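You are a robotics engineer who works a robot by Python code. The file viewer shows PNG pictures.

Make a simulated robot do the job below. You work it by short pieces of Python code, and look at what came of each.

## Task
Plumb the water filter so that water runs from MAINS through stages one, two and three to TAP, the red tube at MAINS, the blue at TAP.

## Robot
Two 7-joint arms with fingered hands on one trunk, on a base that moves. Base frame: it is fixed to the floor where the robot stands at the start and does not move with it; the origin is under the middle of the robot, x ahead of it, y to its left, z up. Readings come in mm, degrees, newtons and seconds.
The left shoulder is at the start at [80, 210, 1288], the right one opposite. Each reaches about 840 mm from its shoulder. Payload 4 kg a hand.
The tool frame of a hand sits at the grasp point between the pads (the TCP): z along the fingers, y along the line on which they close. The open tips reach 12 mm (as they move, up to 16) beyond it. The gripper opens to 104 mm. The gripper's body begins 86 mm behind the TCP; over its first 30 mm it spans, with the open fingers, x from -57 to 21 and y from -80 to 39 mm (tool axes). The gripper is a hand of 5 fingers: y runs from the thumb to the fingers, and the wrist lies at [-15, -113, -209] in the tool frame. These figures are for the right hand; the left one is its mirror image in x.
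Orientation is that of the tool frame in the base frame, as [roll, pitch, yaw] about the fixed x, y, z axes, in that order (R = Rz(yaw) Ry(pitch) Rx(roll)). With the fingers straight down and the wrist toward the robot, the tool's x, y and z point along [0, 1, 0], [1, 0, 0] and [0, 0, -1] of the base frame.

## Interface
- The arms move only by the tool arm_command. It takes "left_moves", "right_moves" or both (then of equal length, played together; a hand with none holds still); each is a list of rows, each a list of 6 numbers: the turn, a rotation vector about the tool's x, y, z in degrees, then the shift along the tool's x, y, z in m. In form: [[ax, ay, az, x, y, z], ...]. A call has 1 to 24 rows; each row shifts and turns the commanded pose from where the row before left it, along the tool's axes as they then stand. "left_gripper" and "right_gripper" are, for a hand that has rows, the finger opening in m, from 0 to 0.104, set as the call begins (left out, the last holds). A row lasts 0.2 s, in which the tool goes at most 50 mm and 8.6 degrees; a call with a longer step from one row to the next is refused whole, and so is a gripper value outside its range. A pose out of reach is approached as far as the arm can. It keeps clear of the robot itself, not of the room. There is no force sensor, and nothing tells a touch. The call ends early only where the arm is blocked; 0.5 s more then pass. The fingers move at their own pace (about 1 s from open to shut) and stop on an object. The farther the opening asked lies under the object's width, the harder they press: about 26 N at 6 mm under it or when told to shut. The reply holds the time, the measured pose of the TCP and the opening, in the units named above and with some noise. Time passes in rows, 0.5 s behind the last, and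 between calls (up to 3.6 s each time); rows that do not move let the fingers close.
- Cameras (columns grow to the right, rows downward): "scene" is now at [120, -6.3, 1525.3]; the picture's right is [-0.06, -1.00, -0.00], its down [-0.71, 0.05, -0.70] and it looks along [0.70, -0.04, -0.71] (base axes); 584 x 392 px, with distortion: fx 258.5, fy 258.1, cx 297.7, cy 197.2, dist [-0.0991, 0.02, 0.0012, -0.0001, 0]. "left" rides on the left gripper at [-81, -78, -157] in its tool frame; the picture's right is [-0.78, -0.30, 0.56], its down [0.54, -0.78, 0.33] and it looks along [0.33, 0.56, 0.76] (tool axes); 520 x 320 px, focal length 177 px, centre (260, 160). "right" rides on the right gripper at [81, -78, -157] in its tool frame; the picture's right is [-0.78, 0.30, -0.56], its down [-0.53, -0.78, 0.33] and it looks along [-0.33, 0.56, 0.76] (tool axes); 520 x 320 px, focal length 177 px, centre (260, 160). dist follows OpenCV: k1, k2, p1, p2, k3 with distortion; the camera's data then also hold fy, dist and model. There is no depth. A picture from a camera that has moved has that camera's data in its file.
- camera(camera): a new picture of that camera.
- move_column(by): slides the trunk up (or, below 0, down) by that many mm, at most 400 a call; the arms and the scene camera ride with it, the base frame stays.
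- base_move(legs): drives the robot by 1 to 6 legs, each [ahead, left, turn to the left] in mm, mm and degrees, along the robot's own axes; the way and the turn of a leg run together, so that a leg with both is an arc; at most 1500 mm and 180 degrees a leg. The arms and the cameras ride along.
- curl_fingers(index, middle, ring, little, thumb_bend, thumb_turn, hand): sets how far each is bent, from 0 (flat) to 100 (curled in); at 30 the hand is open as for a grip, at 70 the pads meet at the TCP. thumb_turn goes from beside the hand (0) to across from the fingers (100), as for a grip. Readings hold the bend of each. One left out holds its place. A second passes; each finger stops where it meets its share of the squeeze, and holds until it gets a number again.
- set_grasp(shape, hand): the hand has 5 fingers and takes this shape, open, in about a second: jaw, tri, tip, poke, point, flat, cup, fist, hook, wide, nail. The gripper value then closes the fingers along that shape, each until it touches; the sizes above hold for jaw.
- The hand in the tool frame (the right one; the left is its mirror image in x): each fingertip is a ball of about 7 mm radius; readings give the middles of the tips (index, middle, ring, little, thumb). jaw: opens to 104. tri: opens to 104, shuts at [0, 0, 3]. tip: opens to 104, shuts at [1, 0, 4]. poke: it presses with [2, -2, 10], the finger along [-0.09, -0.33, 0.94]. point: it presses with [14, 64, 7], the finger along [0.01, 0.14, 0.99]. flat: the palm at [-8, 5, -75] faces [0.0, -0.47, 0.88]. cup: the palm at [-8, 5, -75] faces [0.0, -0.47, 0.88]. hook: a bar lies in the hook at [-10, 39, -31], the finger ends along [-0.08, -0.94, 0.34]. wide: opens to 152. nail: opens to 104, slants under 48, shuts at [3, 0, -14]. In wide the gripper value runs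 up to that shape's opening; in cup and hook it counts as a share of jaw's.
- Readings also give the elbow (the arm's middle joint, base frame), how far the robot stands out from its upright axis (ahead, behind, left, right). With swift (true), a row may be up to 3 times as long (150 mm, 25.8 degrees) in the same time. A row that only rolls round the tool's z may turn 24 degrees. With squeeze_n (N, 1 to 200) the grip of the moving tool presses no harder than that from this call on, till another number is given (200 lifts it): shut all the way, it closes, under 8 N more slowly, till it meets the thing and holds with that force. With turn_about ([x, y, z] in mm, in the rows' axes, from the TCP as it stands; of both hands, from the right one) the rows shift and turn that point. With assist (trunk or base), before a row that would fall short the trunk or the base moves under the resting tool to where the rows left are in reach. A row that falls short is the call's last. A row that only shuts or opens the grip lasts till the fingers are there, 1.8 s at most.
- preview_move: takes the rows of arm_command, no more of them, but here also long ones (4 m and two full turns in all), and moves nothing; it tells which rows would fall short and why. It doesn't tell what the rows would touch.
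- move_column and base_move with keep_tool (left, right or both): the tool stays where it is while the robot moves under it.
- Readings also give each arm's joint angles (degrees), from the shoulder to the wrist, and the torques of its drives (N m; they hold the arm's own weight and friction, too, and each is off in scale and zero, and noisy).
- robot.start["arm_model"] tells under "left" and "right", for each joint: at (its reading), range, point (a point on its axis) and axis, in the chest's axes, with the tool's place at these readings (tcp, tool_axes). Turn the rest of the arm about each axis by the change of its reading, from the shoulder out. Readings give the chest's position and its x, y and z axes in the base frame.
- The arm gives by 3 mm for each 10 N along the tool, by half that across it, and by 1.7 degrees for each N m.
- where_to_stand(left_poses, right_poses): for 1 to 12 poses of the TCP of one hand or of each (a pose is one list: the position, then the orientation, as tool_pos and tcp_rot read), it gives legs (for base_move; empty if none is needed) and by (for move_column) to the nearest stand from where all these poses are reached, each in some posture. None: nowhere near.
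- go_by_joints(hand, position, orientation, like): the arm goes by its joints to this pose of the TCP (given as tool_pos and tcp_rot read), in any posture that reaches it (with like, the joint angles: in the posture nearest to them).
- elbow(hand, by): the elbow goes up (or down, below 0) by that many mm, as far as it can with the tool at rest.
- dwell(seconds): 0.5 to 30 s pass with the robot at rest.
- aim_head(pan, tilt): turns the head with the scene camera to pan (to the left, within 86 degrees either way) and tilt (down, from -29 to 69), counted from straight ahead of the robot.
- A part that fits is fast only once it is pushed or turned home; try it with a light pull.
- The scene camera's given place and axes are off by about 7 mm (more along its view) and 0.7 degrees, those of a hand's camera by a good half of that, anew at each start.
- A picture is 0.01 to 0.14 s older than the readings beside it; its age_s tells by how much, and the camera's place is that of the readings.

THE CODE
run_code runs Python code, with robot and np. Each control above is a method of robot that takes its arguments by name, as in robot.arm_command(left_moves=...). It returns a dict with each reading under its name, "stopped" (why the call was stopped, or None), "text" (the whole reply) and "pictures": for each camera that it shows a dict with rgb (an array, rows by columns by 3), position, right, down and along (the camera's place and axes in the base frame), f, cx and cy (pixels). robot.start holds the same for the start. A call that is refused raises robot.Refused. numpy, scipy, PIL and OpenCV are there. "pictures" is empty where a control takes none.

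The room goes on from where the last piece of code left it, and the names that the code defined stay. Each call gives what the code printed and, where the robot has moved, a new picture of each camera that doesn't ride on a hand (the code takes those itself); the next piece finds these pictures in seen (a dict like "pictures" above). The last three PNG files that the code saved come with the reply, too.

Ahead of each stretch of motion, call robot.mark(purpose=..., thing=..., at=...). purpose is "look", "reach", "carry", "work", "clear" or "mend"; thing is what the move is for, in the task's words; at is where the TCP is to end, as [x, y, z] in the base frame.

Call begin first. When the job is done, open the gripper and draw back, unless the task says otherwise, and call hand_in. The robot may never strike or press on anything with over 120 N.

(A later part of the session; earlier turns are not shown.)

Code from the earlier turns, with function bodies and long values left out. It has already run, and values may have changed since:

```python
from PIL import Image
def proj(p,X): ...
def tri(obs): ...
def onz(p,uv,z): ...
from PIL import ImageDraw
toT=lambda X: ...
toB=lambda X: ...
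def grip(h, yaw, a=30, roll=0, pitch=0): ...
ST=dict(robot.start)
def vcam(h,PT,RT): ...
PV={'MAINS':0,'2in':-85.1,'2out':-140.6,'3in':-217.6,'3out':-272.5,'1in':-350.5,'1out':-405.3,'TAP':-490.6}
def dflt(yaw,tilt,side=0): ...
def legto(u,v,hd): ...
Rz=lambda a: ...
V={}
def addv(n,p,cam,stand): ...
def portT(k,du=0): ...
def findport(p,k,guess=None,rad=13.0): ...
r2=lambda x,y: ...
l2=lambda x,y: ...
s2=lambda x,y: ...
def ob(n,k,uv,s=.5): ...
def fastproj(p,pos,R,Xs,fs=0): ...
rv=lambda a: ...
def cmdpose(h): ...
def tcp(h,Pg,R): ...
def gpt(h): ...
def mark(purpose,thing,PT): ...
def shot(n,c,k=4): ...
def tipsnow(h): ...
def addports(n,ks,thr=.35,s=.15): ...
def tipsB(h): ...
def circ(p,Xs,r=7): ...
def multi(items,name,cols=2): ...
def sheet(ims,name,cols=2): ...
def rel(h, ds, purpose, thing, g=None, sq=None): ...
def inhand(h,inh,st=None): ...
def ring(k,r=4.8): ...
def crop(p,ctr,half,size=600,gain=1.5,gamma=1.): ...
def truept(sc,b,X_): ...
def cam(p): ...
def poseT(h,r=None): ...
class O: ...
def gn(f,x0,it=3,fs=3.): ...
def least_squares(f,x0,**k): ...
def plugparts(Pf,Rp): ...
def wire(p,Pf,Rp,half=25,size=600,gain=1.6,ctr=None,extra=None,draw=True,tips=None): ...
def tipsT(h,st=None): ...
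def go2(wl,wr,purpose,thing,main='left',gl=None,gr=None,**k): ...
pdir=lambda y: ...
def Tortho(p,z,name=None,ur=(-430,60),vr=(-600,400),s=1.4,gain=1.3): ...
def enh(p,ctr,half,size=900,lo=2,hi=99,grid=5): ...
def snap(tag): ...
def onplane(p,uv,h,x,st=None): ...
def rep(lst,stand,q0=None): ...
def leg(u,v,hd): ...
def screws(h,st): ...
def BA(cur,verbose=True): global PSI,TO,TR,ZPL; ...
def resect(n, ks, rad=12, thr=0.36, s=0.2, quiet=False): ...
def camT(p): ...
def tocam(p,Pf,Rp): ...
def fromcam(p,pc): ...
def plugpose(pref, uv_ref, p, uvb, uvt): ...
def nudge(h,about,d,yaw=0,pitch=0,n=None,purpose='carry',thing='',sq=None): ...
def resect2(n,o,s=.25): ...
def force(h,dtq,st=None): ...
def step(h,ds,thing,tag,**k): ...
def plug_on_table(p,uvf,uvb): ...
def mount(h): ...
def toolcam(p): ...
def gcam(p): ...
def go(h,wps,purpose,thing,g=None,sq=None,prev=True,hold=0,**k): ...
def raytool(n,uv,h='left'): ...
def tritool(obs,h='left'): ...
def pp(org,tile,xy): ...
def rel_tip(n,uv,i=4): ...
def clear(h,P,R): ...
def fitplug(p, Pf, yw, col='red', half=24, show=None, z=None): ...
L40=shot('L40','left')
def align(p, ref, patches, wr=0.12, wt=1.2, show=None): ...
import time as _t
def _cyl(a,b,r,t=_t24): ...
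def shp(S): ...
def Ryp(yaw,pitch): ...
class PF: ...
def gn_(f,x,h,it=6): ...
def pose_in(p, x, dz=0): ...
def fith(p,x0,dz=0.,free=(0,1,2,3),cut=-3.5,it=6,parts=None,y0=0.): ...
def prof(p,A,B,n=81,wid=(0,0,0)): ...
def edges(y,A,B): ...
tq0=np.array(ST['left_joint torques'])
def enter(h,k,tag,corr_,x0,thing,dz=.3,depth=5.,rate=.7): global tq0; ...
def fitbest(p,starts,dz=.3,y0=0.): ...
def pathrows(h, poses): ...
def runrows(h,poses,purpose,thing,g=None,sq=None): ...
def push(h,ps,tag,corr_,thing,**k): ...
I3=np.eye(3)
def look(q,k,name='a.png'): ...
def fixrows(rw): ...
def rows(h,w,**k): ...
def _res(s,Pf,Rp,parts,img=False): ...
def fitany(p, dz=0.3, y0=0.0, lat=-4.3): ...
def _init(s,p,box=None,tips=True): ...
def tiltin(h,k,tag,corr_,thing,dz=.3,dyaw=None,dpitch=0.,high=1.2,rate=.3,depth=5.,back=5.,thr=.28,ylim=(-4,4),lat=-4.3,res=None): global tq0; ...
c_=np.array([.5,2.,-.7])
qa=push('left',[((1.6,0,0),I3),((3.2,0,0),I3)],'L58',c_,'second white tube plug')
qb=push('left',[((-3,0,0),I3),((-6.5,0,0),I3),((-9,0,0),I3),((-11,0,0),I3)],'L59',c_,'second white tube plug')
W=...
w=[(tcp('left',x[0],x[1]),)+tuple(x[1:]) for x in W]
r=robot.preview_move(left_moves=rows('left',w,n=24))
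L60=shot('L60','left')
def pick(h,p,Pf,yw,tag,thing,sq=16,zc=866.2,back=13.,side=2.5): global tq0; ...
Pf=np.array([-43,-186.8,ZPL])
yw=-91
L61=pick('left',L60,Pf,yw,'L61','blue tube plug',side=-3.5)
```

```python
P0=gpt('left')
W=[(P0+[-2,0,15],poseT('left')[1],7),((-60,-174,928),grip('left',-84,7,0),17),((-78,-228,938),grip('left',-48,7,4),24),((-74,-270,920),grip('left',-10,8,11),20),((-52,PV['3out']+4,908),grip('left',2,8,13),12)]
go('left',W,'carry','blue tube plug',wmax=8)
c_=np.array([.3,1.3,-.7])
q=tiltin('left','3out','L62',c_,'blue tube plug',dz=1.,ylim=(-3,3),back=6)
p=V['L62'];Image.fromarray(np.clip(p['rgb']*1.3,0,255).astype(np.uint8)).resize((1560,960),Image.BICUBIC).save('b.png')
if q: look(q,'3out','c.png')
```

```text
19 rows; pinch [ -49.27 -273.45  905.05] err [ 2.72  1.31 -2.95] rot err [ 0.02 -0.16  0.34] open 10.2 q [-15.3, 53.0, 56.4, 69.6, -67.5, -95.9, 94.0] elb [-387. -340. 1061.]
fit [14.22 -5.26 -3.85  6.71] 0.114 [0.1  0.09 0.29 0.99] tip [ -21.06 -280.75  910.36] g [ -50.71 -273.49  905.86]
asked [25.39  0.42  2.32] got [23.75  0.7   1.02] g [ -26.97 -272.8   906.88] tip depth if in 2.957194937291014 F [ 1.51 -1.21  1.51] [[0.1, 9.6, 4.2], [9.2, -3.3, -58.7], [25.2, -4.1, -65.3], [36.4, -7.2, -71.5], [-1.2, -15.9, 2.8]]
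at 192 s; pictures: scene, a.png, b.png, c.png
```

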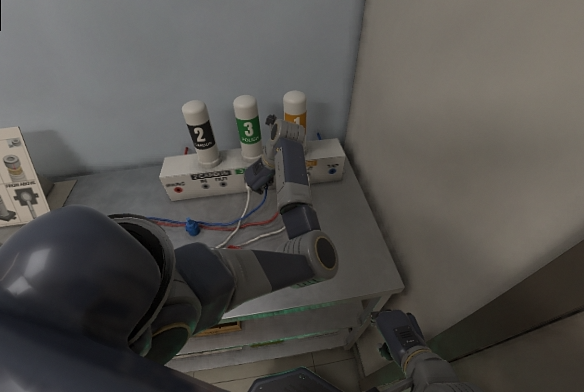

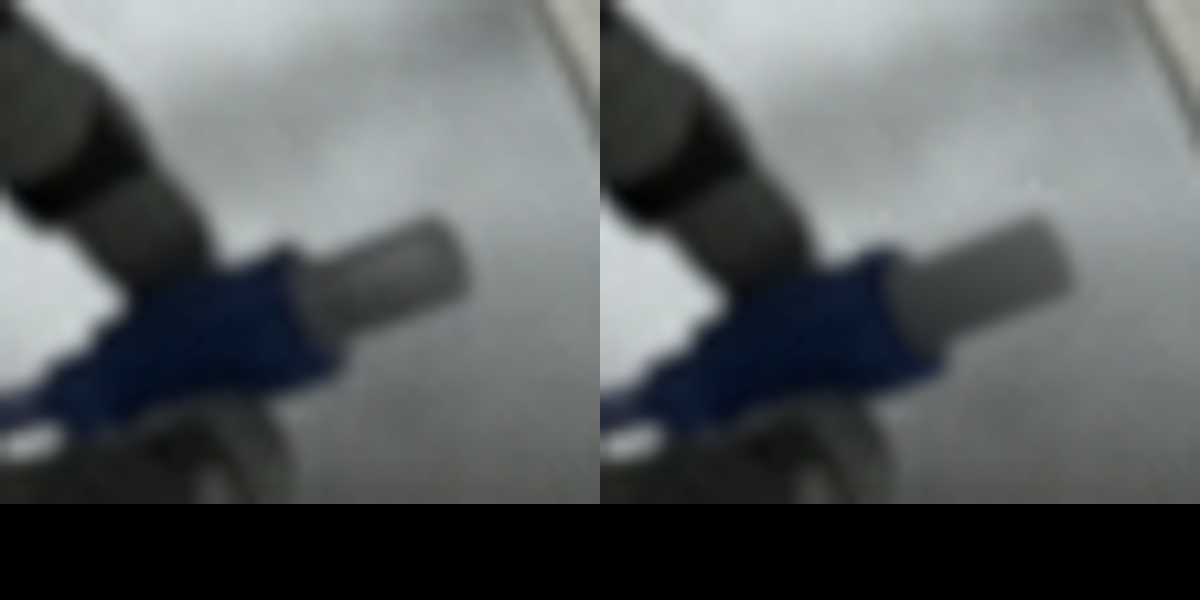

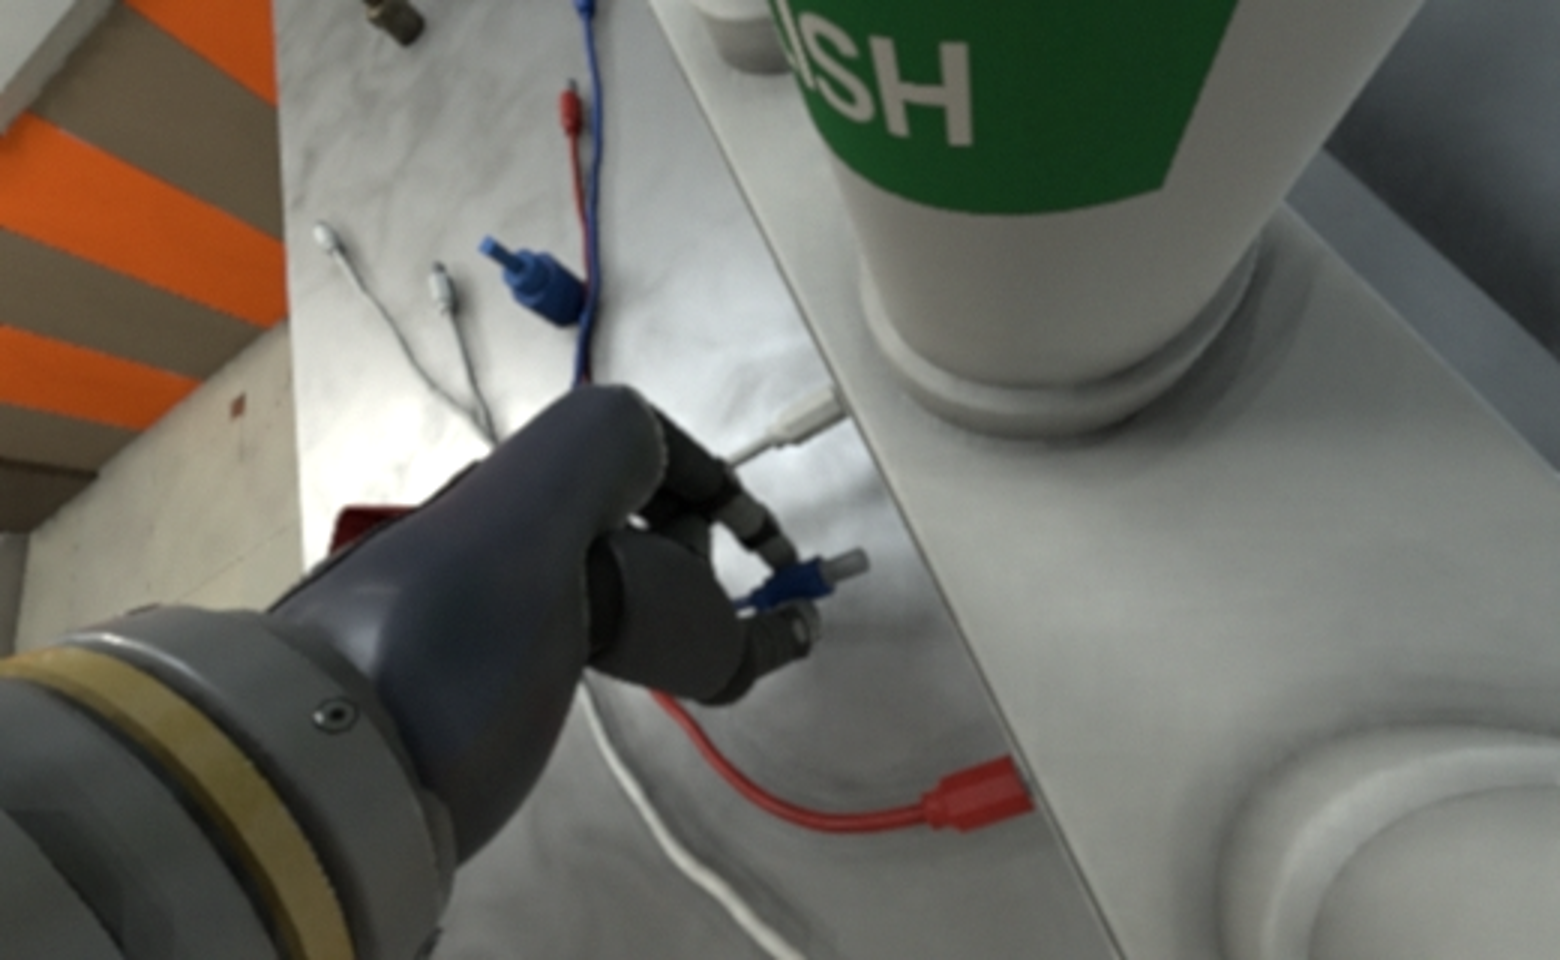

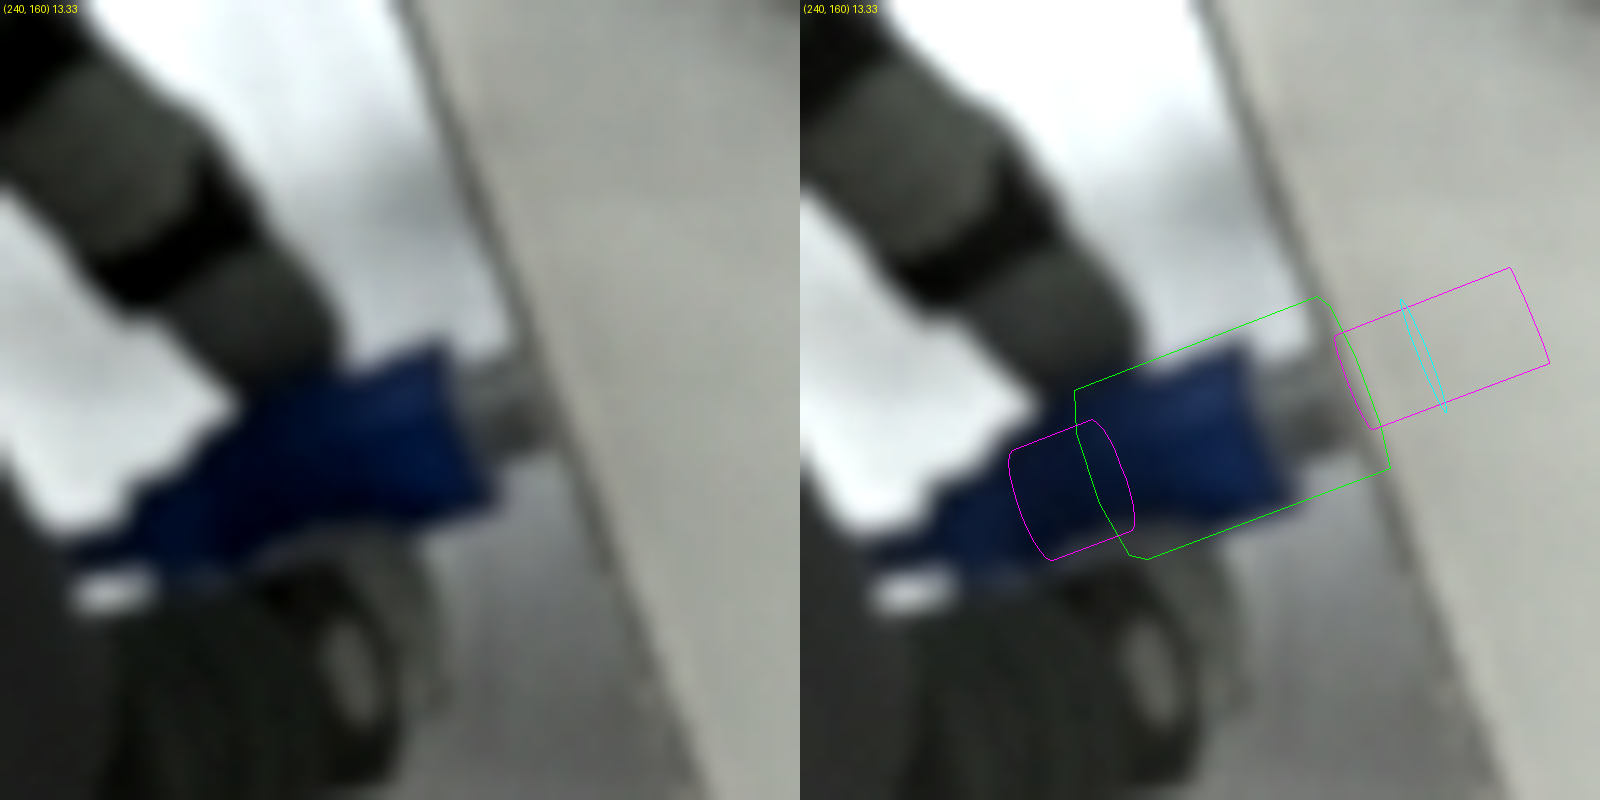

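```python
q=push('left',[((1.5,-.6,.6),Ryp(0,2)),((4,-1.2,1),Ryp(0,4.5)),((6.5,-1.5,1),Ryp(0,7)),((9,-1.5,1),Ryp(0,8.5)),((11,-1.5,1),Ryp(0,8.5))],'L63',c_,'blue tube plug')
look(q,'3out')
```

```text
L63 g [ -18.41 -273.62  908.95] F [ 4.31 -1.49  1.05] [0.1, 9.6, 4.2] [1.5, -13.6, 3.2] 8.4
at 194 s; pictures: scene, a.png
```

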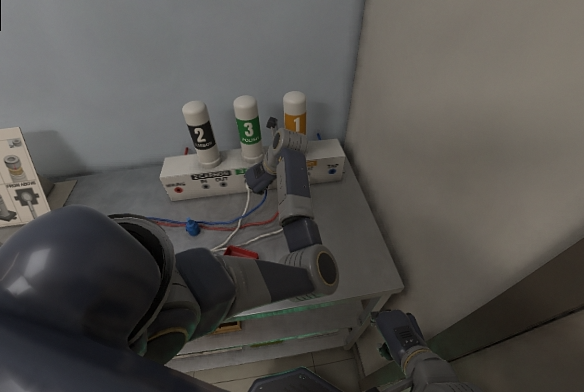

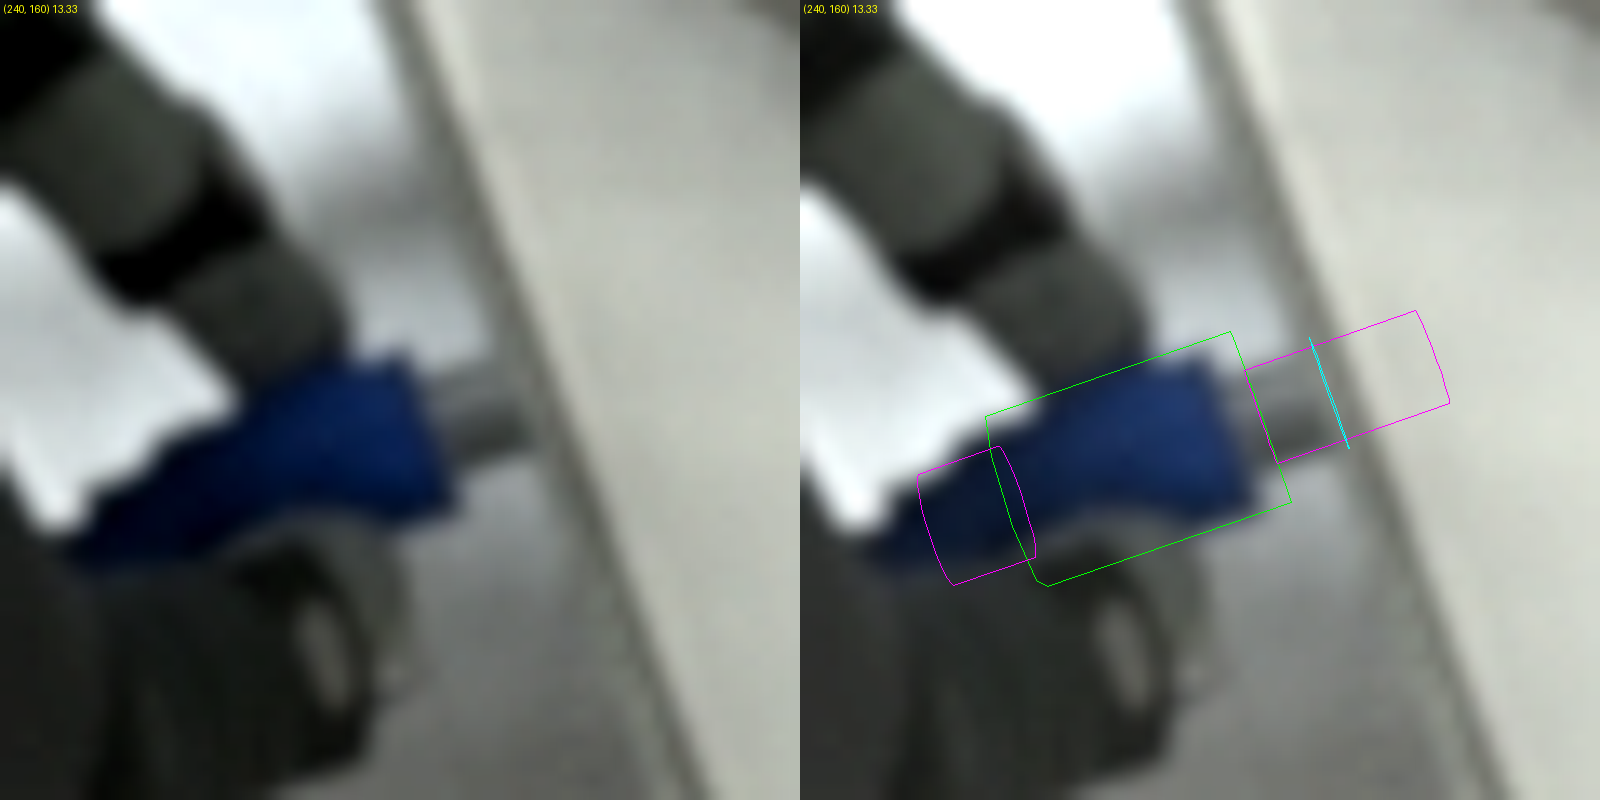

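```python
q=push('left',[((0,-.5,0),I3),((1.5,-1,0),I3),((3,-1.2,0),I3),((4.5,-1.2,0),I3)],'L64',c_,'blue tube plug',sq=21)
look(q,'3out')
```

```text
L64 g [ -15.25 -274.    909.38] F [ 7.41 -2.16  0.25] [0.1, 9.6, 4.2] [2.6, -13.9, 1.9] 8.0
at 195 s; pictures: scene, a.png
```

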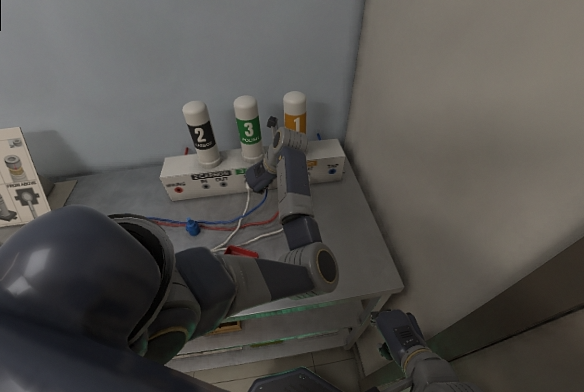

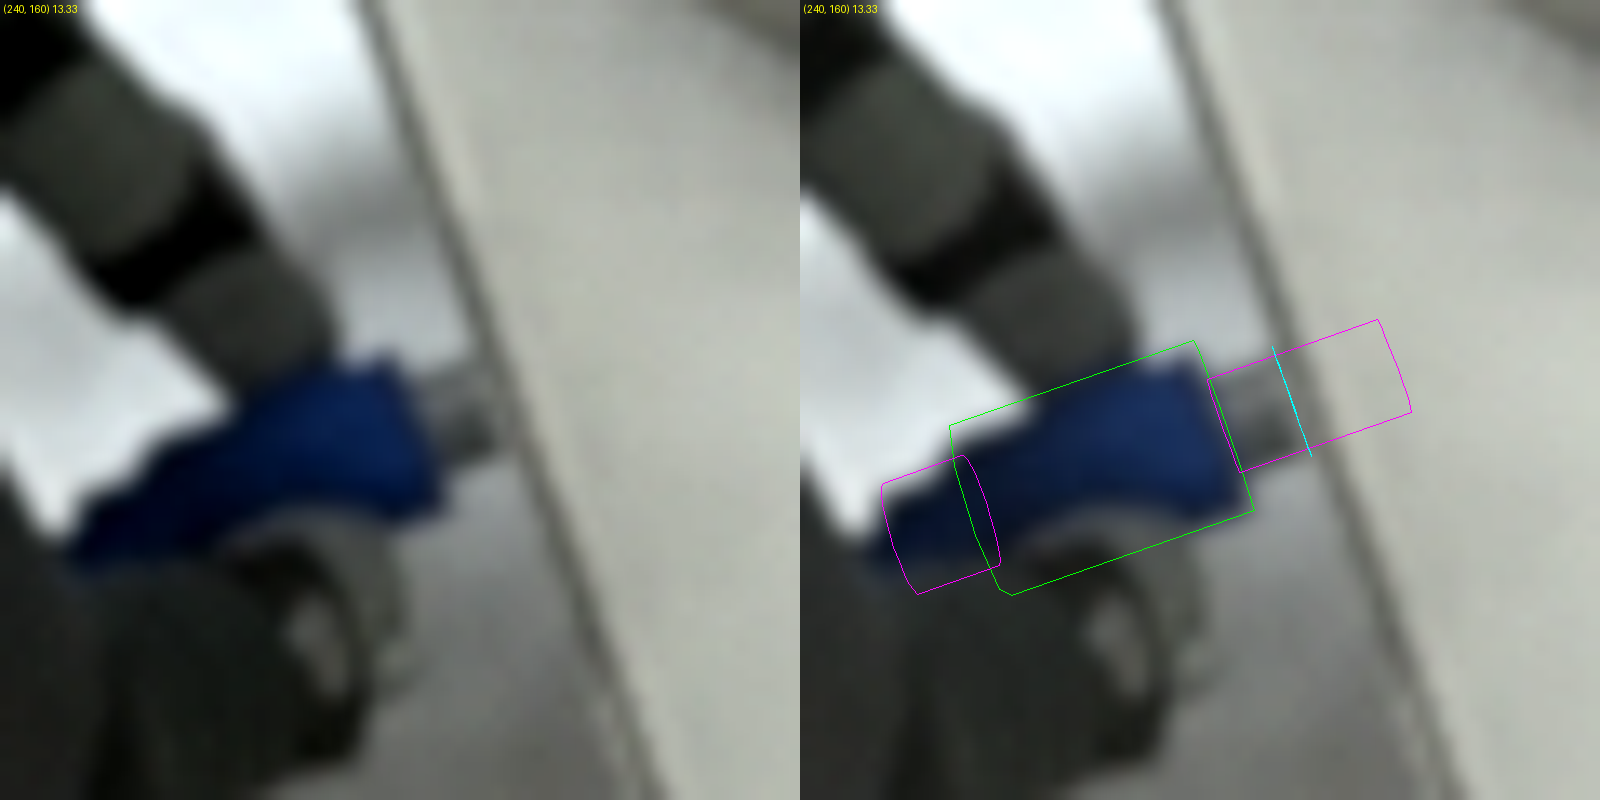

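```python
qa=push('left',[((1,0,0),I3),((2,0,0),I3)],'L65',c_,'blue tube plug')
qb=push('left',[((-3.5,0,0),I3),((-7,0,0),I3),((-10,0,0),I3),((-12.5,0,0),I3)],'L66',c_,'blue tube plug')
sheet([wire(q,np.array([-6,PV['3out'],909.2]),Rz(0),half=30,size=600,gain=1.8,ctr=(270,190),extra=[ring('3out')]) for q in(V['L64'],qa,qb)],'a.png',3)
Image.fromarray(np.clip(qb['rgb']*1.3,0,255).astype(np.uint8)).resize((1560,960),Image.BICUBIC).save('b.png')
```

```text
L65 g [ -15.4  -274.51  910.3 ] F [10.15 -3.61 -1.42] [0.1, 9.6, 4.2] [2.6, -13.9, 1.9] 8.2
L66 g [ -16.59 -274.98  908.85] F [-3.43 -1.57 -1.67] [-0.4, 8.9, 4.1] [-1.8, -13.3, 2.3] 8.3
at 197 s; pictures: scene, a.png, b.png
```

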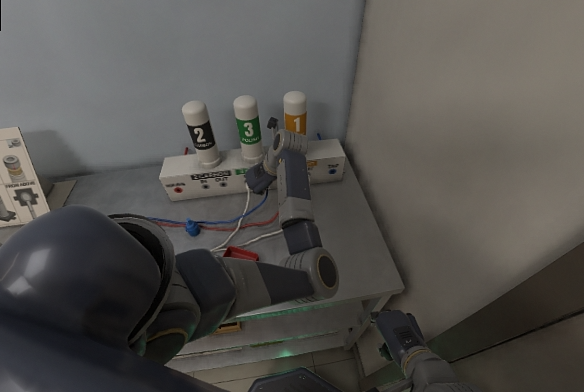

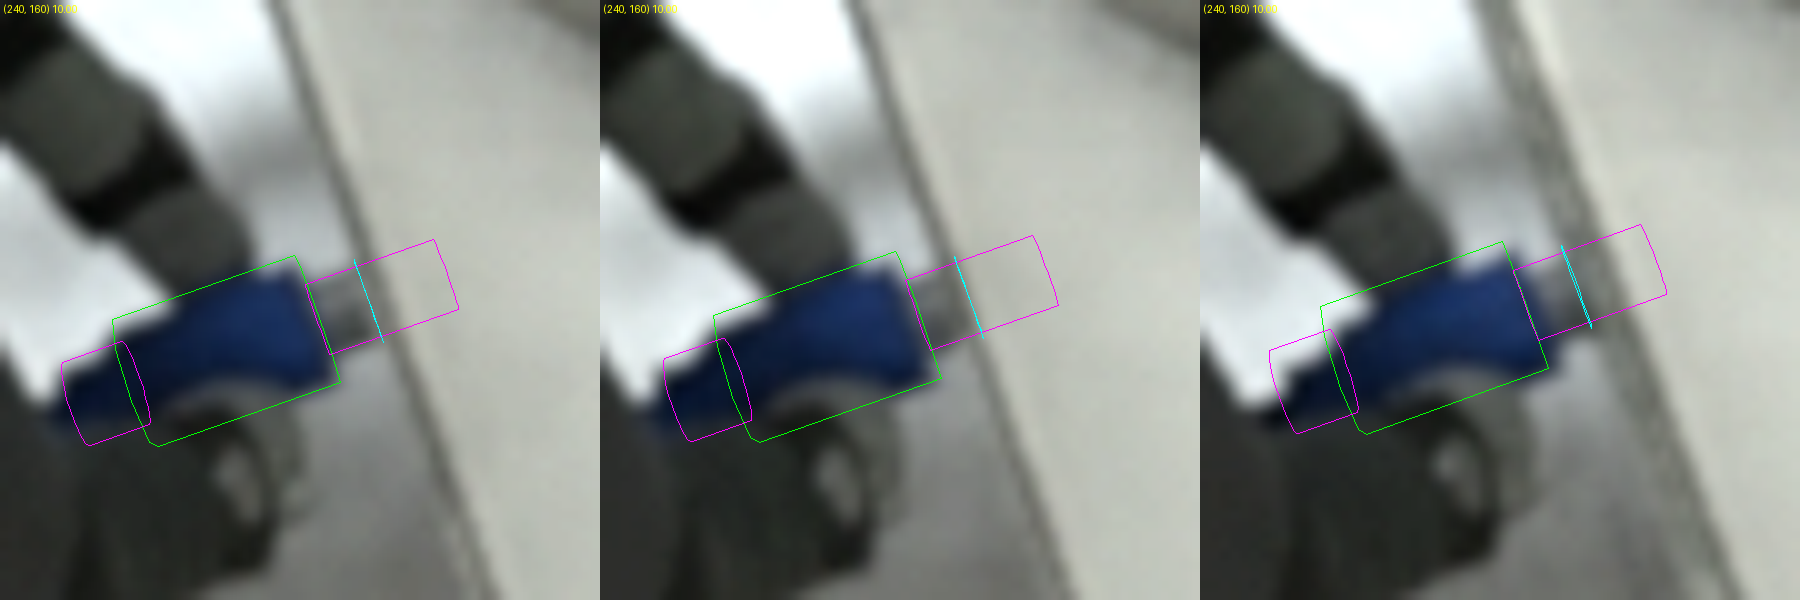

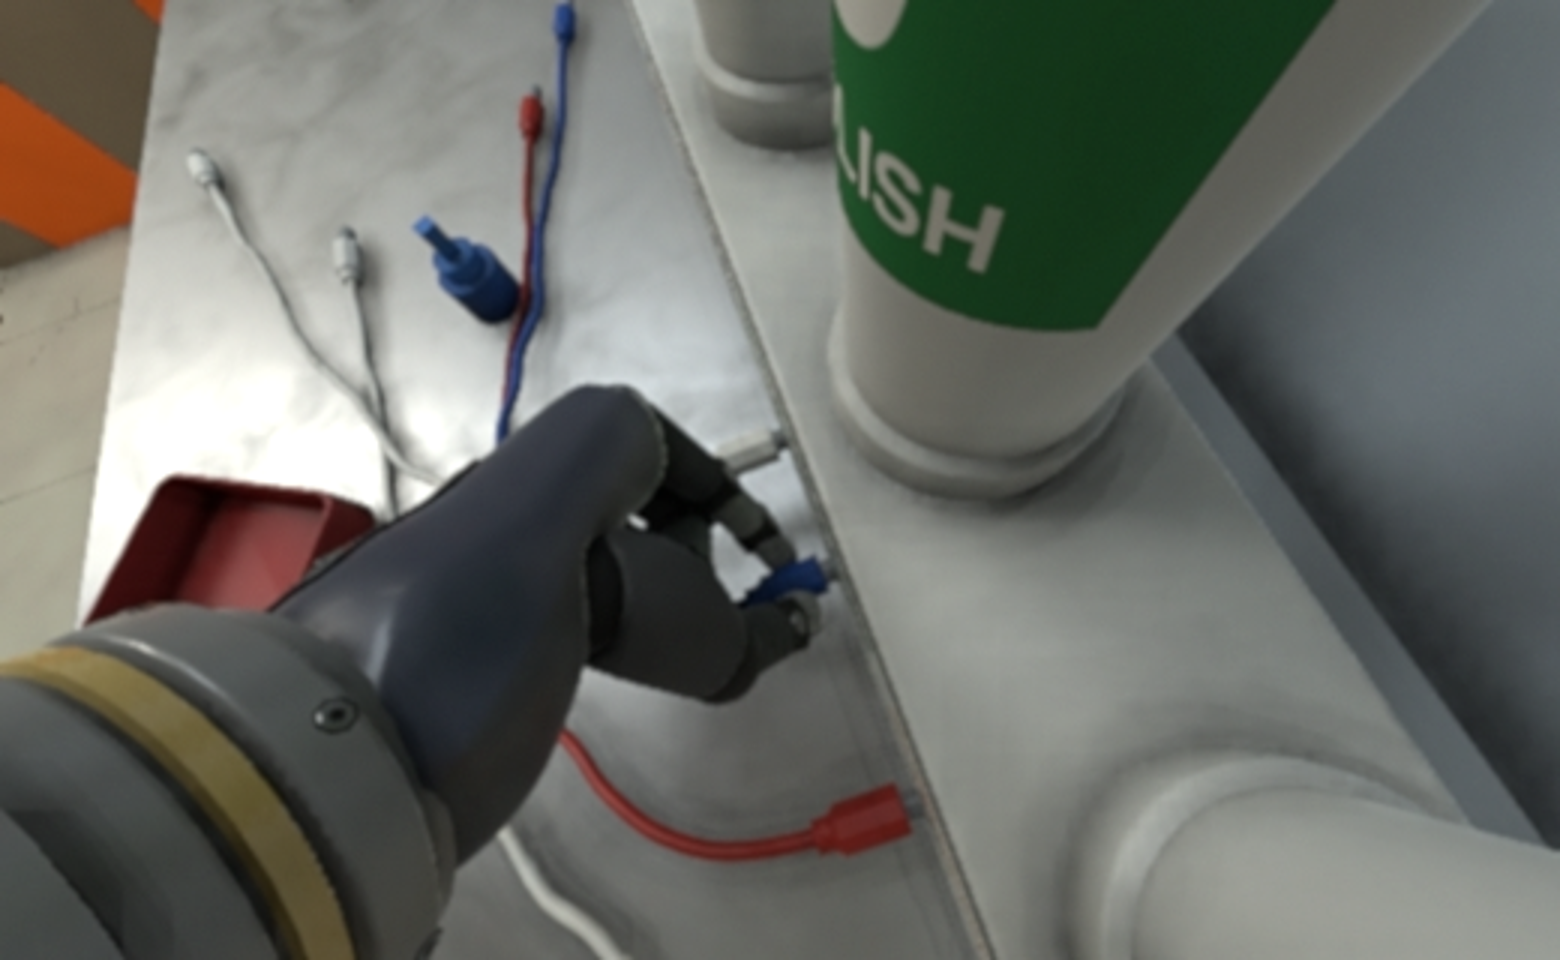

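```python
p=V['L66']
f3=lambda x,y:((x+.5)/3-.5,(y+.5)/3-.5)
for nm,a,b in[('blueL',(565,5),(565,45)),('redL',(533,95),(529,140)),('w1L',(344,243),(350,285)),('w2L',(196,158),(213,186))]:
    print(nm,plug_on_table(p,f3(*a),f3(*b)))
Tortho(p,865,'a.png',ur=(-420,20),vr=(-450,350),s=2,gain=1.1)
print(ST['text'][:1500] if 'text' in ST else '')
```

```text
blueL (array([-41.23, 188.49, 867.89]), np.float64(79.42474432662172))
redL (array([-80.63, 104.59, 867.88]), np.float64(76.88411168151653))
w1L (array([-224.25,   32.49,  867.87]), np.float64(94.27733196793325))
w2L (array([-338.36,  173.3 ,  867.89]), np.float64(112.69646868964004))
t: 196.5
left_tool_pos: [1098.1, -431.9, 914.0]
left_tcp_rot: [-165.7, 22.6, -162.3]
left_opening: 8.3
left_shape: tip
left_bend: [67.0, 100.0, 100.0, 100.0, 64.0, 100.0]
left_fingertips: [[-0.4, 8.9, 4.1], [9.2, -3.3, -58.7], [25.2, -4.1, -65.3], [36.4, -7.2, -71.5], [-1.8, -13.3, 2.3]]
left_joint angles: [-18.9, 48.7, 55.9, 73.1, -66.3, -85.0, 104.5]
left_joint torques: [-1.43, 13.74, -2.89, 5.19, -0.16, -0.7, -0.16]
left_elbow: [728.6, -562.9, 1046.6]
right_tool_pos: [668.0, -719.9, 883.0]
right_tcp_rot: [170.2, 0.0, 100.7]
right_opening: 33.9
right_shape: tip
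right_bend: [56.0, 93.0, 95.0, 96.0, 56.0, 100.0]
right_fingertips: [[0.4, 23.6, 4.4], [-9.2, -3.8, -47.0], [-25.5, -7.0, -55.3], [-37.7, -8.6, -62.0], [0.3, -24.8, 2.8]]
right_joint angles: [-28.7, -28.0, 1.1, 128.4, 11.4, -54.5, -14.7]
right_joint torques: [0.11, -0.68, -0.17, 5.9, 0.19, 1.08, 0.06]
right_elbow: [232.6, -753.9, 995.9]
left joints allow a turn about the tool's z of: [310.0, -100.0]
trunk travel left (down, up): [-625.0, 215.0]
robot x, y, heading: [424.0, -534.7, -29.1]
stands out: [564.0, 270.0, 451.0, 350.0]
chest position: [425.0, -533.4, 1250.1]
chest axes: [[0.8734, -0.4871, -0.0024], [0.4871, 0.8734, -0.0011], [0.0026, -0.0003, 1.0]]
head pan, tilt: [30.1, 48.0]
at 197 s; pictures: a.png
```

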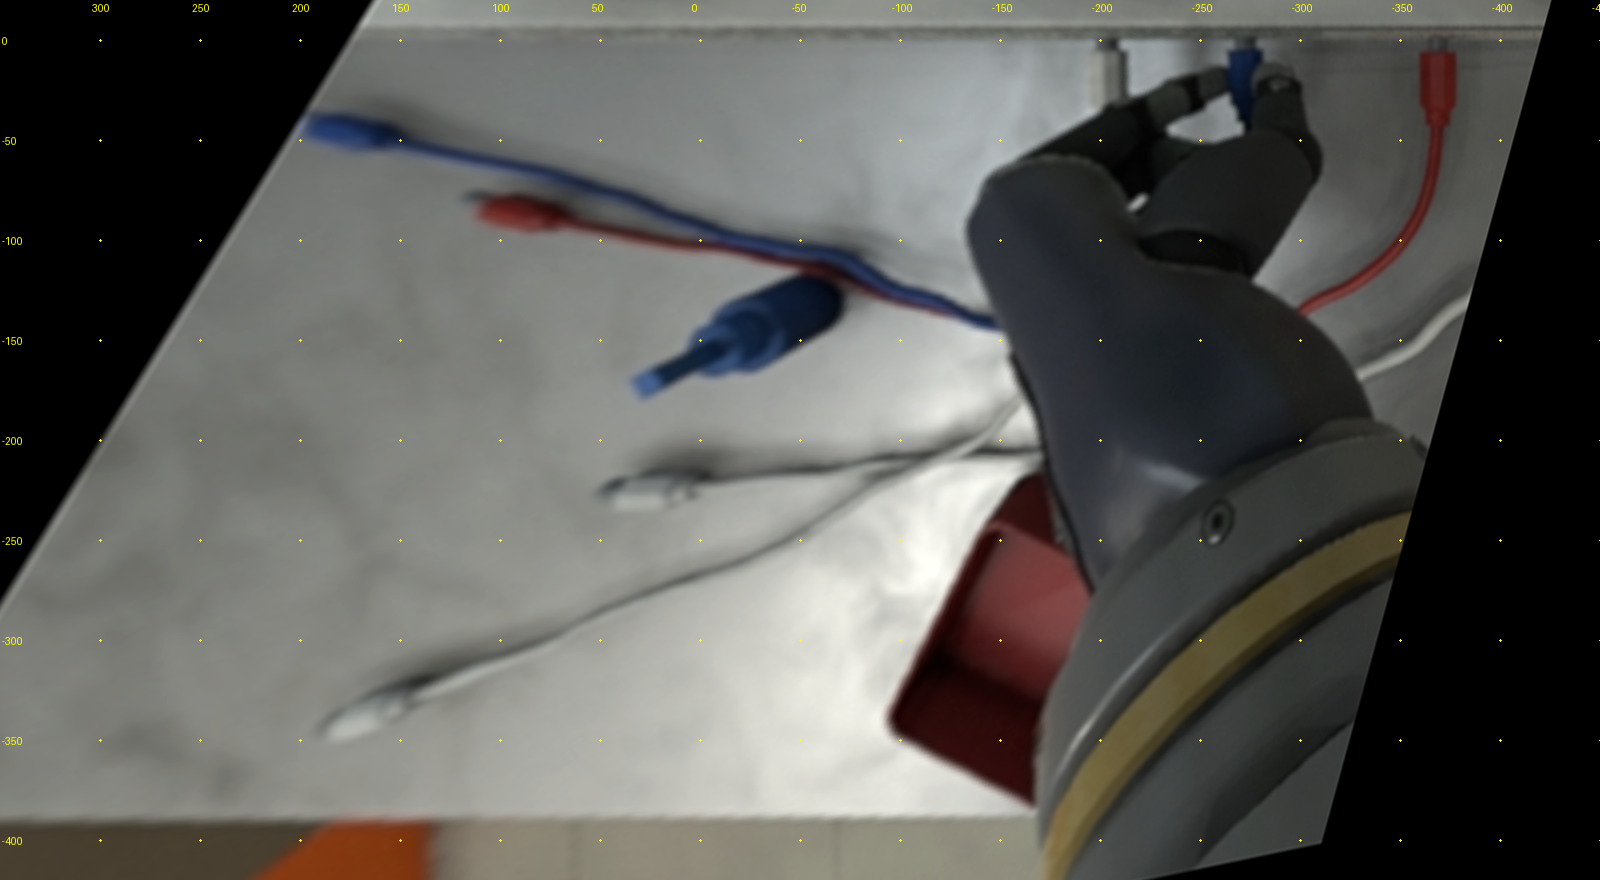

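```python
def curve3d(pa,uva,pb,uvb):
    # points of curve a, each met with the polyline of curve b
    out=[];B=np.array(uvb,float);B=np.concatenate([B[i]+np.linspace(0,1,20)[:,None]*(B[i+1]-B[i]) for i in range(len(B)-1)])
    for uv in uva:
        zs=np.arange(860,925,.25);X=np.array([onz(cam(pa),uv,z) for z in zs]);q=proj(cam(pb),X)
        d=np.linalg.norm(q[:,None]-B[None],axis=2).min(1);i=d.argmin();out.append(np.r_[toT(X[i]),d[i]])
    return np.array(out)
a37=[f3(*x) for x in[(1165,100),(1205,165),(1217,260),(1205,360),(1170,450),(1158,530),(1120,600),(1075,660),(1020,722),(950,762),(870,805),(800,858),(735,910),(650,950)]]
a34=[f3(*x) for x in[(888,292),(905,350),(910,420),(903,490),(885,560),(866,610),(860,670),(845,710),(810,760),(775,810),(745,838),(690,870),(630,900),(565,955)]]
print(np.round(curve3d(V['L37'],a37,V['L34'],a34),1))
for n,pts in[('L51',[(1283,20),(1362,150),(1345,210),(1283,70),(1555,110)])]:
    for z in(861,889): print(z,[np.round(toT(onz(cam(V[n]),f3(*x),z))[:2]) for x in pts])
print('tray rim corner',toT(tri([(V['L51'] and cam(V['L51']),f3(1362,150)),(cam(V['L66']),f3(168,478))])[0]))
print('tray far corner',toT(tri([(cam(V['L33']),f3(412,392)),(cam(V['L66']),f3(330,495))])[0]))
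```

```text
[[ -37.7 -412.8  908.7    0.4]
 [ -64.9 -407.9  906.2    0.2]
 [ -89.9 -397.2  899.4    0.2]
 [-112.5 -381.8  894.2    0.1]
 [-128.6 -365.3  886.7    0.2]
 [-144.8 -354.   879.2    0.2]
 [-157.5 -337.8  875.7    0.1]
 [-167.7 -321.   873.     0.2]
 [-177.9 -301.3  872.2    0.1]
 [-182.4 -279.5  871.5    0. ]
 [-187.2 -256.7  880.7    0.1]
 [-195.3 -229.7  874.5    0. ]
 [-205.3 -196.2  860.    13.4]
 [-210.6 -161.4  860.    37.6]]
861 [array([-213., -169.]), array([-290., -137.]), array([-308., -117.]), array([-237., -151.]), array([-314., -172.])]
889 [array([-243., -139.]), array([-309., -111.]), array([-324.,  -94.]), array([-263., -123.]), array([-329., -142.])]
tray rim corner [-308.41 -113.95  887.11]
tray far corner [-216.41 -162.55  894.11]
at 197 s; pictures: none, as the robot has not moved
```

```python
from scipy.optimize import minimize
from scipy.interpolate import interp1d,CubicSpline
NS=24;LT=486.;EL=LT/NS;EI=2e6;GJ=2e6;MU=.7;KS=4e4;KC=400.;ZT=863.2
def resamp(P,n=NS+1,L=None):
    P=np.array(P,float);s=np.r_[0,np.cumsum(np.linalg.norm(np.diff(P,axis=0),axis=1))];c=CubicSpline(s,P);q=c(np.linspace(0,s[-1],400))
    s=np.r_[0,np.cumsum(np.linalg.norm(np.diff(q,axis=0),axis=1))];return interp1d(s,q,axis=0)(np.linspace(0,s[-1],n)),s[-1]
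TRAY=np.array([[-214,-163],[-311,-108],[-372,-205],[-275,-262.]])
def obst(X,others):
    E=0;g=np.zeros_like(X);info={}
    def pen(d,n,key):
        nonlocal E
        m=d<0;E+=.5*KC*np.sum(d[m]**2);f=KC*d[m,None]*n[m];g[m]+=f;info[key]=-f.sum(0)
        return m
    pen(X[:,2]-ZT,np.tile([0,0,1.],(len(X),1)),'table');pen(-3-X[:,0],np.tile([-1.,0,0],(len(X),1)),'face');pen(X[:,1]+597,np.tile([0,1.,0],(len(X),1)),'wall')
    for r,zt,key in((20.5,897,'cart'),(9,925,'stem')):
        c=np.c_[np.full(len(X),-129.),np.full(len(X),-51.),np.minimum(X[:,2],zt-r*.6)];v=X-c;v[:,2]/=.6;d=np.linalg.norm(v,axis=1)+1e-9;n=v/d[:,None];n[:,2]/=.6;pen(d-r,n,key)
    e=np.roll(TRAY,-1,0)-TRAY;nn=np.c_[e[:,1],-e[:,0]]/np.linalg.norm(e,axis=1)[:,None]
    nn*=np.sign(np.sum(nn*(TRAY-TRAY.mean(0)),1))[:,None]
    D=np.c_[X[:,:2]@nn.T-np.sum(nn*TRAY,1),X[:,2]-888];i=D.argmax(1);pen(D.max(1)-3,np.r_[np.c_[nn,np.zeros(4)],[[0,0,1.]]][i],'tray')
    for k,O in enumerate(others):
        d=np.linalg.norm(X[:,None,:2]-O[None,:,:2],axis=2);j=d.argmin(1);dd=d.min(1);top=O[j,2]+6-dd**2/40
        n=np.c_[(X[:,:2]-O[j,:2])/20,np.ones(len(X))];pen(np.where(dd<45,X[:,2]-top,1),n,'o%d'%k)
    return E,g,info
def holo(T,n0):
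    n=n0
    for a,b in zip(T[:-1],T[1:]): n=n-(n@b)/(1+a@b)*(a+b)
    return n
class Rod:
    def __init__(s,pts,others=()):
        s.X,L=resamp(pts);s.root=s.X[0].copy();s.tw=0.;s.others=[resamp(o,120)[0] for o in others];s.N=np.where(s.X[:,2]<ZT+1,EL,0.);s.hist=[];s.L0=L
    def step(s,Pe,Re,it=400):
        X0=s.X.copy();te=Re[:,0];t0=np.array([-1.,0,0]);S=3
        W=np.zeros((NS*S+1,NS+1));
        for i in range(NS*S+1):
            a=min(i//S,NS-1);f=i/S-a;W[i,a]=1-f;W[i,a+1]=f
        def f(x,out=False):
            X=np.r_[[s.root],x.reshape(-1,3),[Pe]];e=np.diff(X,axis=0);l=np.linalg.norm(e,axis=1);t=e/l[:,None];T=np.r_[[t0],t,[te]]
            k=np.full(NS+1,EI/EL);k[[0,-1]]*=2
            c=np.sum(T[:-1]*T[1:],1);E=np.sum(k*(1-c))+.5*KS*np.sum((l-EL)**2)+EL*X[:,2].sum()
            gT=-(k[:-1,None]*T[:-2]+k[1:,None]*T[2:]);ge=(gT-t*np.sum(gT*t,1)[:,None])/l[:,None]+KS*(l-EL)[:,None]*t
            n=holo(T,np.array([0,0,1.]));a=np.arctan2(np.cross(n,Re[:,2])@te,n@Re[:,2]);a=s.tw+(a-s.tw+np.pi)%(2*np.pi)-np.pi
            E+=.5*GJ/LT*a*a;kb=2*np.cross(T[:-1],T[1:])/(1+c)[:,None];ge+=GJ/LT*a*(kb[:-1]+kb[1:])/(2*l[:,None])
            g=np.zeros_like(X);g[1:]+=ge;g[:-1]-=ge;g[:,2]+=EL
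            Eo,go,info=obst(W@X,s.others);E+=Eo;g+=W.T@go
            d=(X-X0)[:,:2];dn=np.sqrt(np.sum(d*d,1)+.3**2);E+=MU*np.sum(s.N*dn);g[:,:2]+=MU*(s.N/dn)[:,None]*d
            if out: return X,a,info,k[-1]*np.cross(te,T[-2]),-g[-1],W.T@np.maximum(-KC*((W@X)[:,2]-ZT),0)
            return E,g[1:-1].ravel()
        x=(X0+np.linspace(0,1,NS+1)[:,None]**3*(Pe-X0[-1]))[1:-1].ravel()
        o=minimize(f,x,jac=True,method='L-BFGS-B',options=dict(maxiter=it,maxcor=25,ftol=1e-13))
        s.X,s.tw,info,M,F,s.N=f(o.x,True);Ml=Re.T@M
        s.hist.append(dict(X=s.X.copy(),tw=np.degrees(s.tw),pitchM=Ml[1],yawM=Ml[2],F=F,cart=np.linalg.norm((info['cart']+info['stem'])[:2]),stem=np.linalg.norm(info['stem']),tray=np.linalg.norm(info['tray'][:2]),Pe=Pe))
    def run(s,wps,ds=22,show=True):
        wps=np.array(wps,float);L=np.r_[0,np.cumsum(np.maximum(np.linalg.norm(np.diff(wps[:,:3],axis=0),axis=1),3*np.abs(np.diff(wps[:,3]))))]
        for x in interp1d(L,wps,axis=0)(np.linspace(0,L[-1],int(L[-1]/ds)+2)):
            Re=Ryp(x[3],x[4]);s.step(x[:3]-15*Re[:,0],Re);h=s.hist[-1]
            if show: print(np.round(x),'tw %4.0f pitchM %5.1f yawM %5.1f twM %5.1f F'%(h['tw'],h['pitchM']/1e3,h['yawM']/1e3,GJ/LT*np.radians(h['tw'])/1e3),np.round(h['F']),'cart %.0f stem %.0f tray %.0f'%(h['cart'],h['stem'],h['tray']))
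    def plot(s,name,every=3):
        im=Image.new('RGB',(1700,1250),(255,255,255));d=ImageDraw.Draw(im);top=lambda p:(500-p[1]*1.9,30-p[0]*1.9);fr=lambda p:(500-p[1]*1.9,1240-(p[2]-860)*1.9)
        d.line([top((0,38)),top((0,-540))],fill=0,width=3);d.line([top((-402,300)),top((-402,-600)),top((0,-600))],fill=(150,150,150));d.polygon([top(p) for p in TRAY],outline=(255,0,0))
        c=top((-129,-51));d.ellipse([c[0]-33,c[1]-33,c[0]+33,c[1]+33],outline=(0,0,255));d.rectangle([fr((0,-33,897)),fr((0,-69,860))],outline=(0,0,255));d.rectangle([fr((0,-46,922)),fr((0,-56,897))],outline=(0,0,255))
        for k in PV:
            for f in(top,fr): c=f((0,PV[k],909));d.ellipse([c[0]-6,c[1]-6,c[0]+6,c[1]+6],fill=(0,0,0))
        for O in s.others:
            for f in(top,fr): d.line([f(p) for p in O],fill=(200,200,200),width=5)
        H=s.hist[::every]+[s.hist[-1]]
        for i,h in enumerate(H):
            u=i/(len(H)-1);col=(int(255*u),int(160*(1-u)),int(255*(1-u)))
            for f in(top,fr): d.line([f(p) for p in h['X']],fill=col,width=5 if u==1 else 2)
        im.save(name)
T_w1=[(-36,-414,909),(-90,-398,899),(-145,-354,879),(-178,-301,868),(-196,-230,863),(-207,-130,863),(-222,4,864)]
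T_red=[(-36,-358,909),(-85,-345,901),(-130,-300,882),(-150,-220,866),(-138,-130,863),(-109,-51,863),(-87,75,864)]
T_w2=[(-36,-222.6,909),(-100,-212,898),(-165,-172,880),(-210,-115,870),(-262,-10,863),(-300,75,863),(-327,146,864)]
T_blue=[(-36,-279,909),(-85,-268,903),(-135,-222,893),(-143,-150,874),(-105,-51,866),(-75,50,863),(-47,159,865)]
for T in(T_w1,T_red,T_w2,T_blue): print(round(resamp(T)[1]))
LT=505.;EL=LT/NS
t0=_t.time();rod=Rod(T_blue,[T_w1,T_red,T_w2])
rod.run([(-44,175,868,79,0),(-48,172,900,79,5),(-62,100,975,60,20),(-80,-50,1010,25,20),(-90,-230,1010,5,15),(-90,-400,975,0,8),(-80,-480,925,0,0),(-48,-501,909,0,0)],ds=30)
rod.plot('a.png');print(_t.time()-t0)
```

```text
504
509
505
522
[-44. 175. 868.  79.   0.] tw   14 pitchM   1.0 yawM  -3.4 twM   1.0 F [-209. -725.   -7.] cart 0 stem 0 tray 0
[-48. 172. 897.  79.   4.] tw   14 pitchM  -6.7 yawM  -1.0 twM   1.0 F [ -68. -419. -278.] cart 93 stem 0 tray 0
[-51. 154. 918.  74.   9.] tw   16 pitchM  -9.9 yawM   0.5 twM   1.1 F [  13.   76. -161.] cart 215 stem 0 tray 0
[-55. 135. 939.  69.  13.] tw   17 pitchM -13.2 yawM   5.2 twM   1.1 F [ 101.  152. -164.] cart 222 stem 0 tray 0
[-59. 115. 960.  64.  17.] tw   16 pitchM -16.0 yawM   8.3 twM   1.1 F [ 133.  119. -187.] cart 273 stem 0 tray 0
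[-63.  93. 977.  58.  20.] tw   15 pitchM -17.1 yawM  14.4 twM   1.0 F [ 235.  -10. -209.] cart 212 stem 0 tray 0
[-66.  65. 983.  52.  20.] tw   15 pitchM -12.2 yawM  24.3 twM   1.0 F [ 537. -221.   -4.] cart 169 stem 169 tray 0
[-70.  37. 990.  45.  20.] tw   15 pitchM -24.4 yawM  17.6 twM   1.0 F [559. 359.  15.] cart 0 stem 0 tray 0
[-73.   9. 996.  39.  20.] tw   -3 pitchM -12.0 yawM   0.8 twM  -0.2 F [ 164.  113. -138.] cart 0 stem 0 tray 0
[ -76.  -20. 1003.   32.   20.] tw   -9 pitchM -16.6 yawM  -3.7 twM  -0.6 F [  14.  140. -195.] cart 0 stem 0 tray 272
[ -80.  -48. 1009.   26.   20.] tw  -17 pitchM -18.3 yawM  -7.9 twM  -1.2 F [138. 240. -84.] cart 0 stem 0 tray 368
[ -81.  -76. 1010.   22.   19.] tw  -26 pitchM -18.2 yawM -15.6 twM  -1.8 F [264. 338.  63.] cart 0 stem 0 tray 507
[ -83. -105. 1010.   19.   18.] tw  -33 pitchM -17.6 yawM -21.7 twM  -2.3 F [348. 363. 155.] cart 0 stem 0 tray 577
[ -85. -134. 1010.   16.   18.] tw  -41 pitchM -16.0 yawM -27.2 twM  -2.9 F [410. 349. 233.] cart 0 stem 0 tray 625
[ -86. -163. 1010.   12.   17.] tw  -50 pitchM -14.4 yawM -31.6 twM  -3.5 F [453. 300. 267.] cart 0 stem 0 tray 576
[ -88. -192. 1010.    9.   16.] tw  -60 pitchM -12.0 yawM -34.9 twM  -4.2 F [416. 274. 244.] cart 0 stem 0 tray 514
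[ -90. -221. 1010.    6.   15.] tw  -69 pitchM  -8.8 yawM -35.4 twM  -4.8 F [391. 204. 252.] cart 0 stem 0 tray 406
[ -90. -250. 1006.    4.   14.] tw  -81 pitchM  -5.3 yawM -35.6 twM  -5.6 F [403. 168. 236.] cart 0 stem 0 tray 339
[ -90. -278. 1000.    4.   13.] tw  -97 pitchM  -1.7 yawM -34.3 twM  -6.7 F [298. 149. 186.] cart 0 stem 0 tray 285
[ -90. -306.  994.    3.   12.] tw -114 pitchM  -0.3 yawM -33.2 twM  -7.9 F [258. 147. 130.] cart 0 stem 0 tray 170
[ -90. -335.  988.    2.   11.] tw -128 pitchM  -2.4 yawM -37.7 twM  -8.9 F [157. 327.  40.] cart 0 stem 0 tray 144
[ -90. -363.  983.    1.   10.] tw -203 pitchM  11.5 yawM -27.8 twM -14.0 F [339. 237. 275.] cart 0 stem 0 tray 0
[ -90. -392.  977.    0.    8.] tw -215 pitchM   6.2 yawM -25.6 twM -14.8 F [ 89.  88. 138.] cart 0 stem 0 tray 0
[ -88. -417.  964.    0.    6.] tw -283 pitchM  13.2 yawM -11.4 twM -19.5 F [ 62.  -7. 330.] cart 0 stem 0 tray 0
[ -85. -442.  949.    0.    4.] tw -309 pitchM  -1.8 yawM -10.7 twM -21.4 F [-210.  165.   17.] cart 0 stem 0 tray 0
[ -82. -466.  934.    0.    1.] tw -327 pitchM  -2.7 yawM  -6.4 twM -22.6 F [-95.  96. -17.] cart 0 stem 0 tray 0
[ -70. -486.  920.    0.    0.] tw -335 pitchM  -2.1 yawM -19.0 twM -23.2 F [-268.  321.   48.] cart 0 stem 0 tray 0
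[ -48. -501.  909.    0.    0.] tw -349 pitchM  -3.2 yawM  -1.3 twM -24.1 F [157. -99.  -0.] cart 0 stem 0 tray 0
40.55279755592346
at 197 s; pictures: a.png
```

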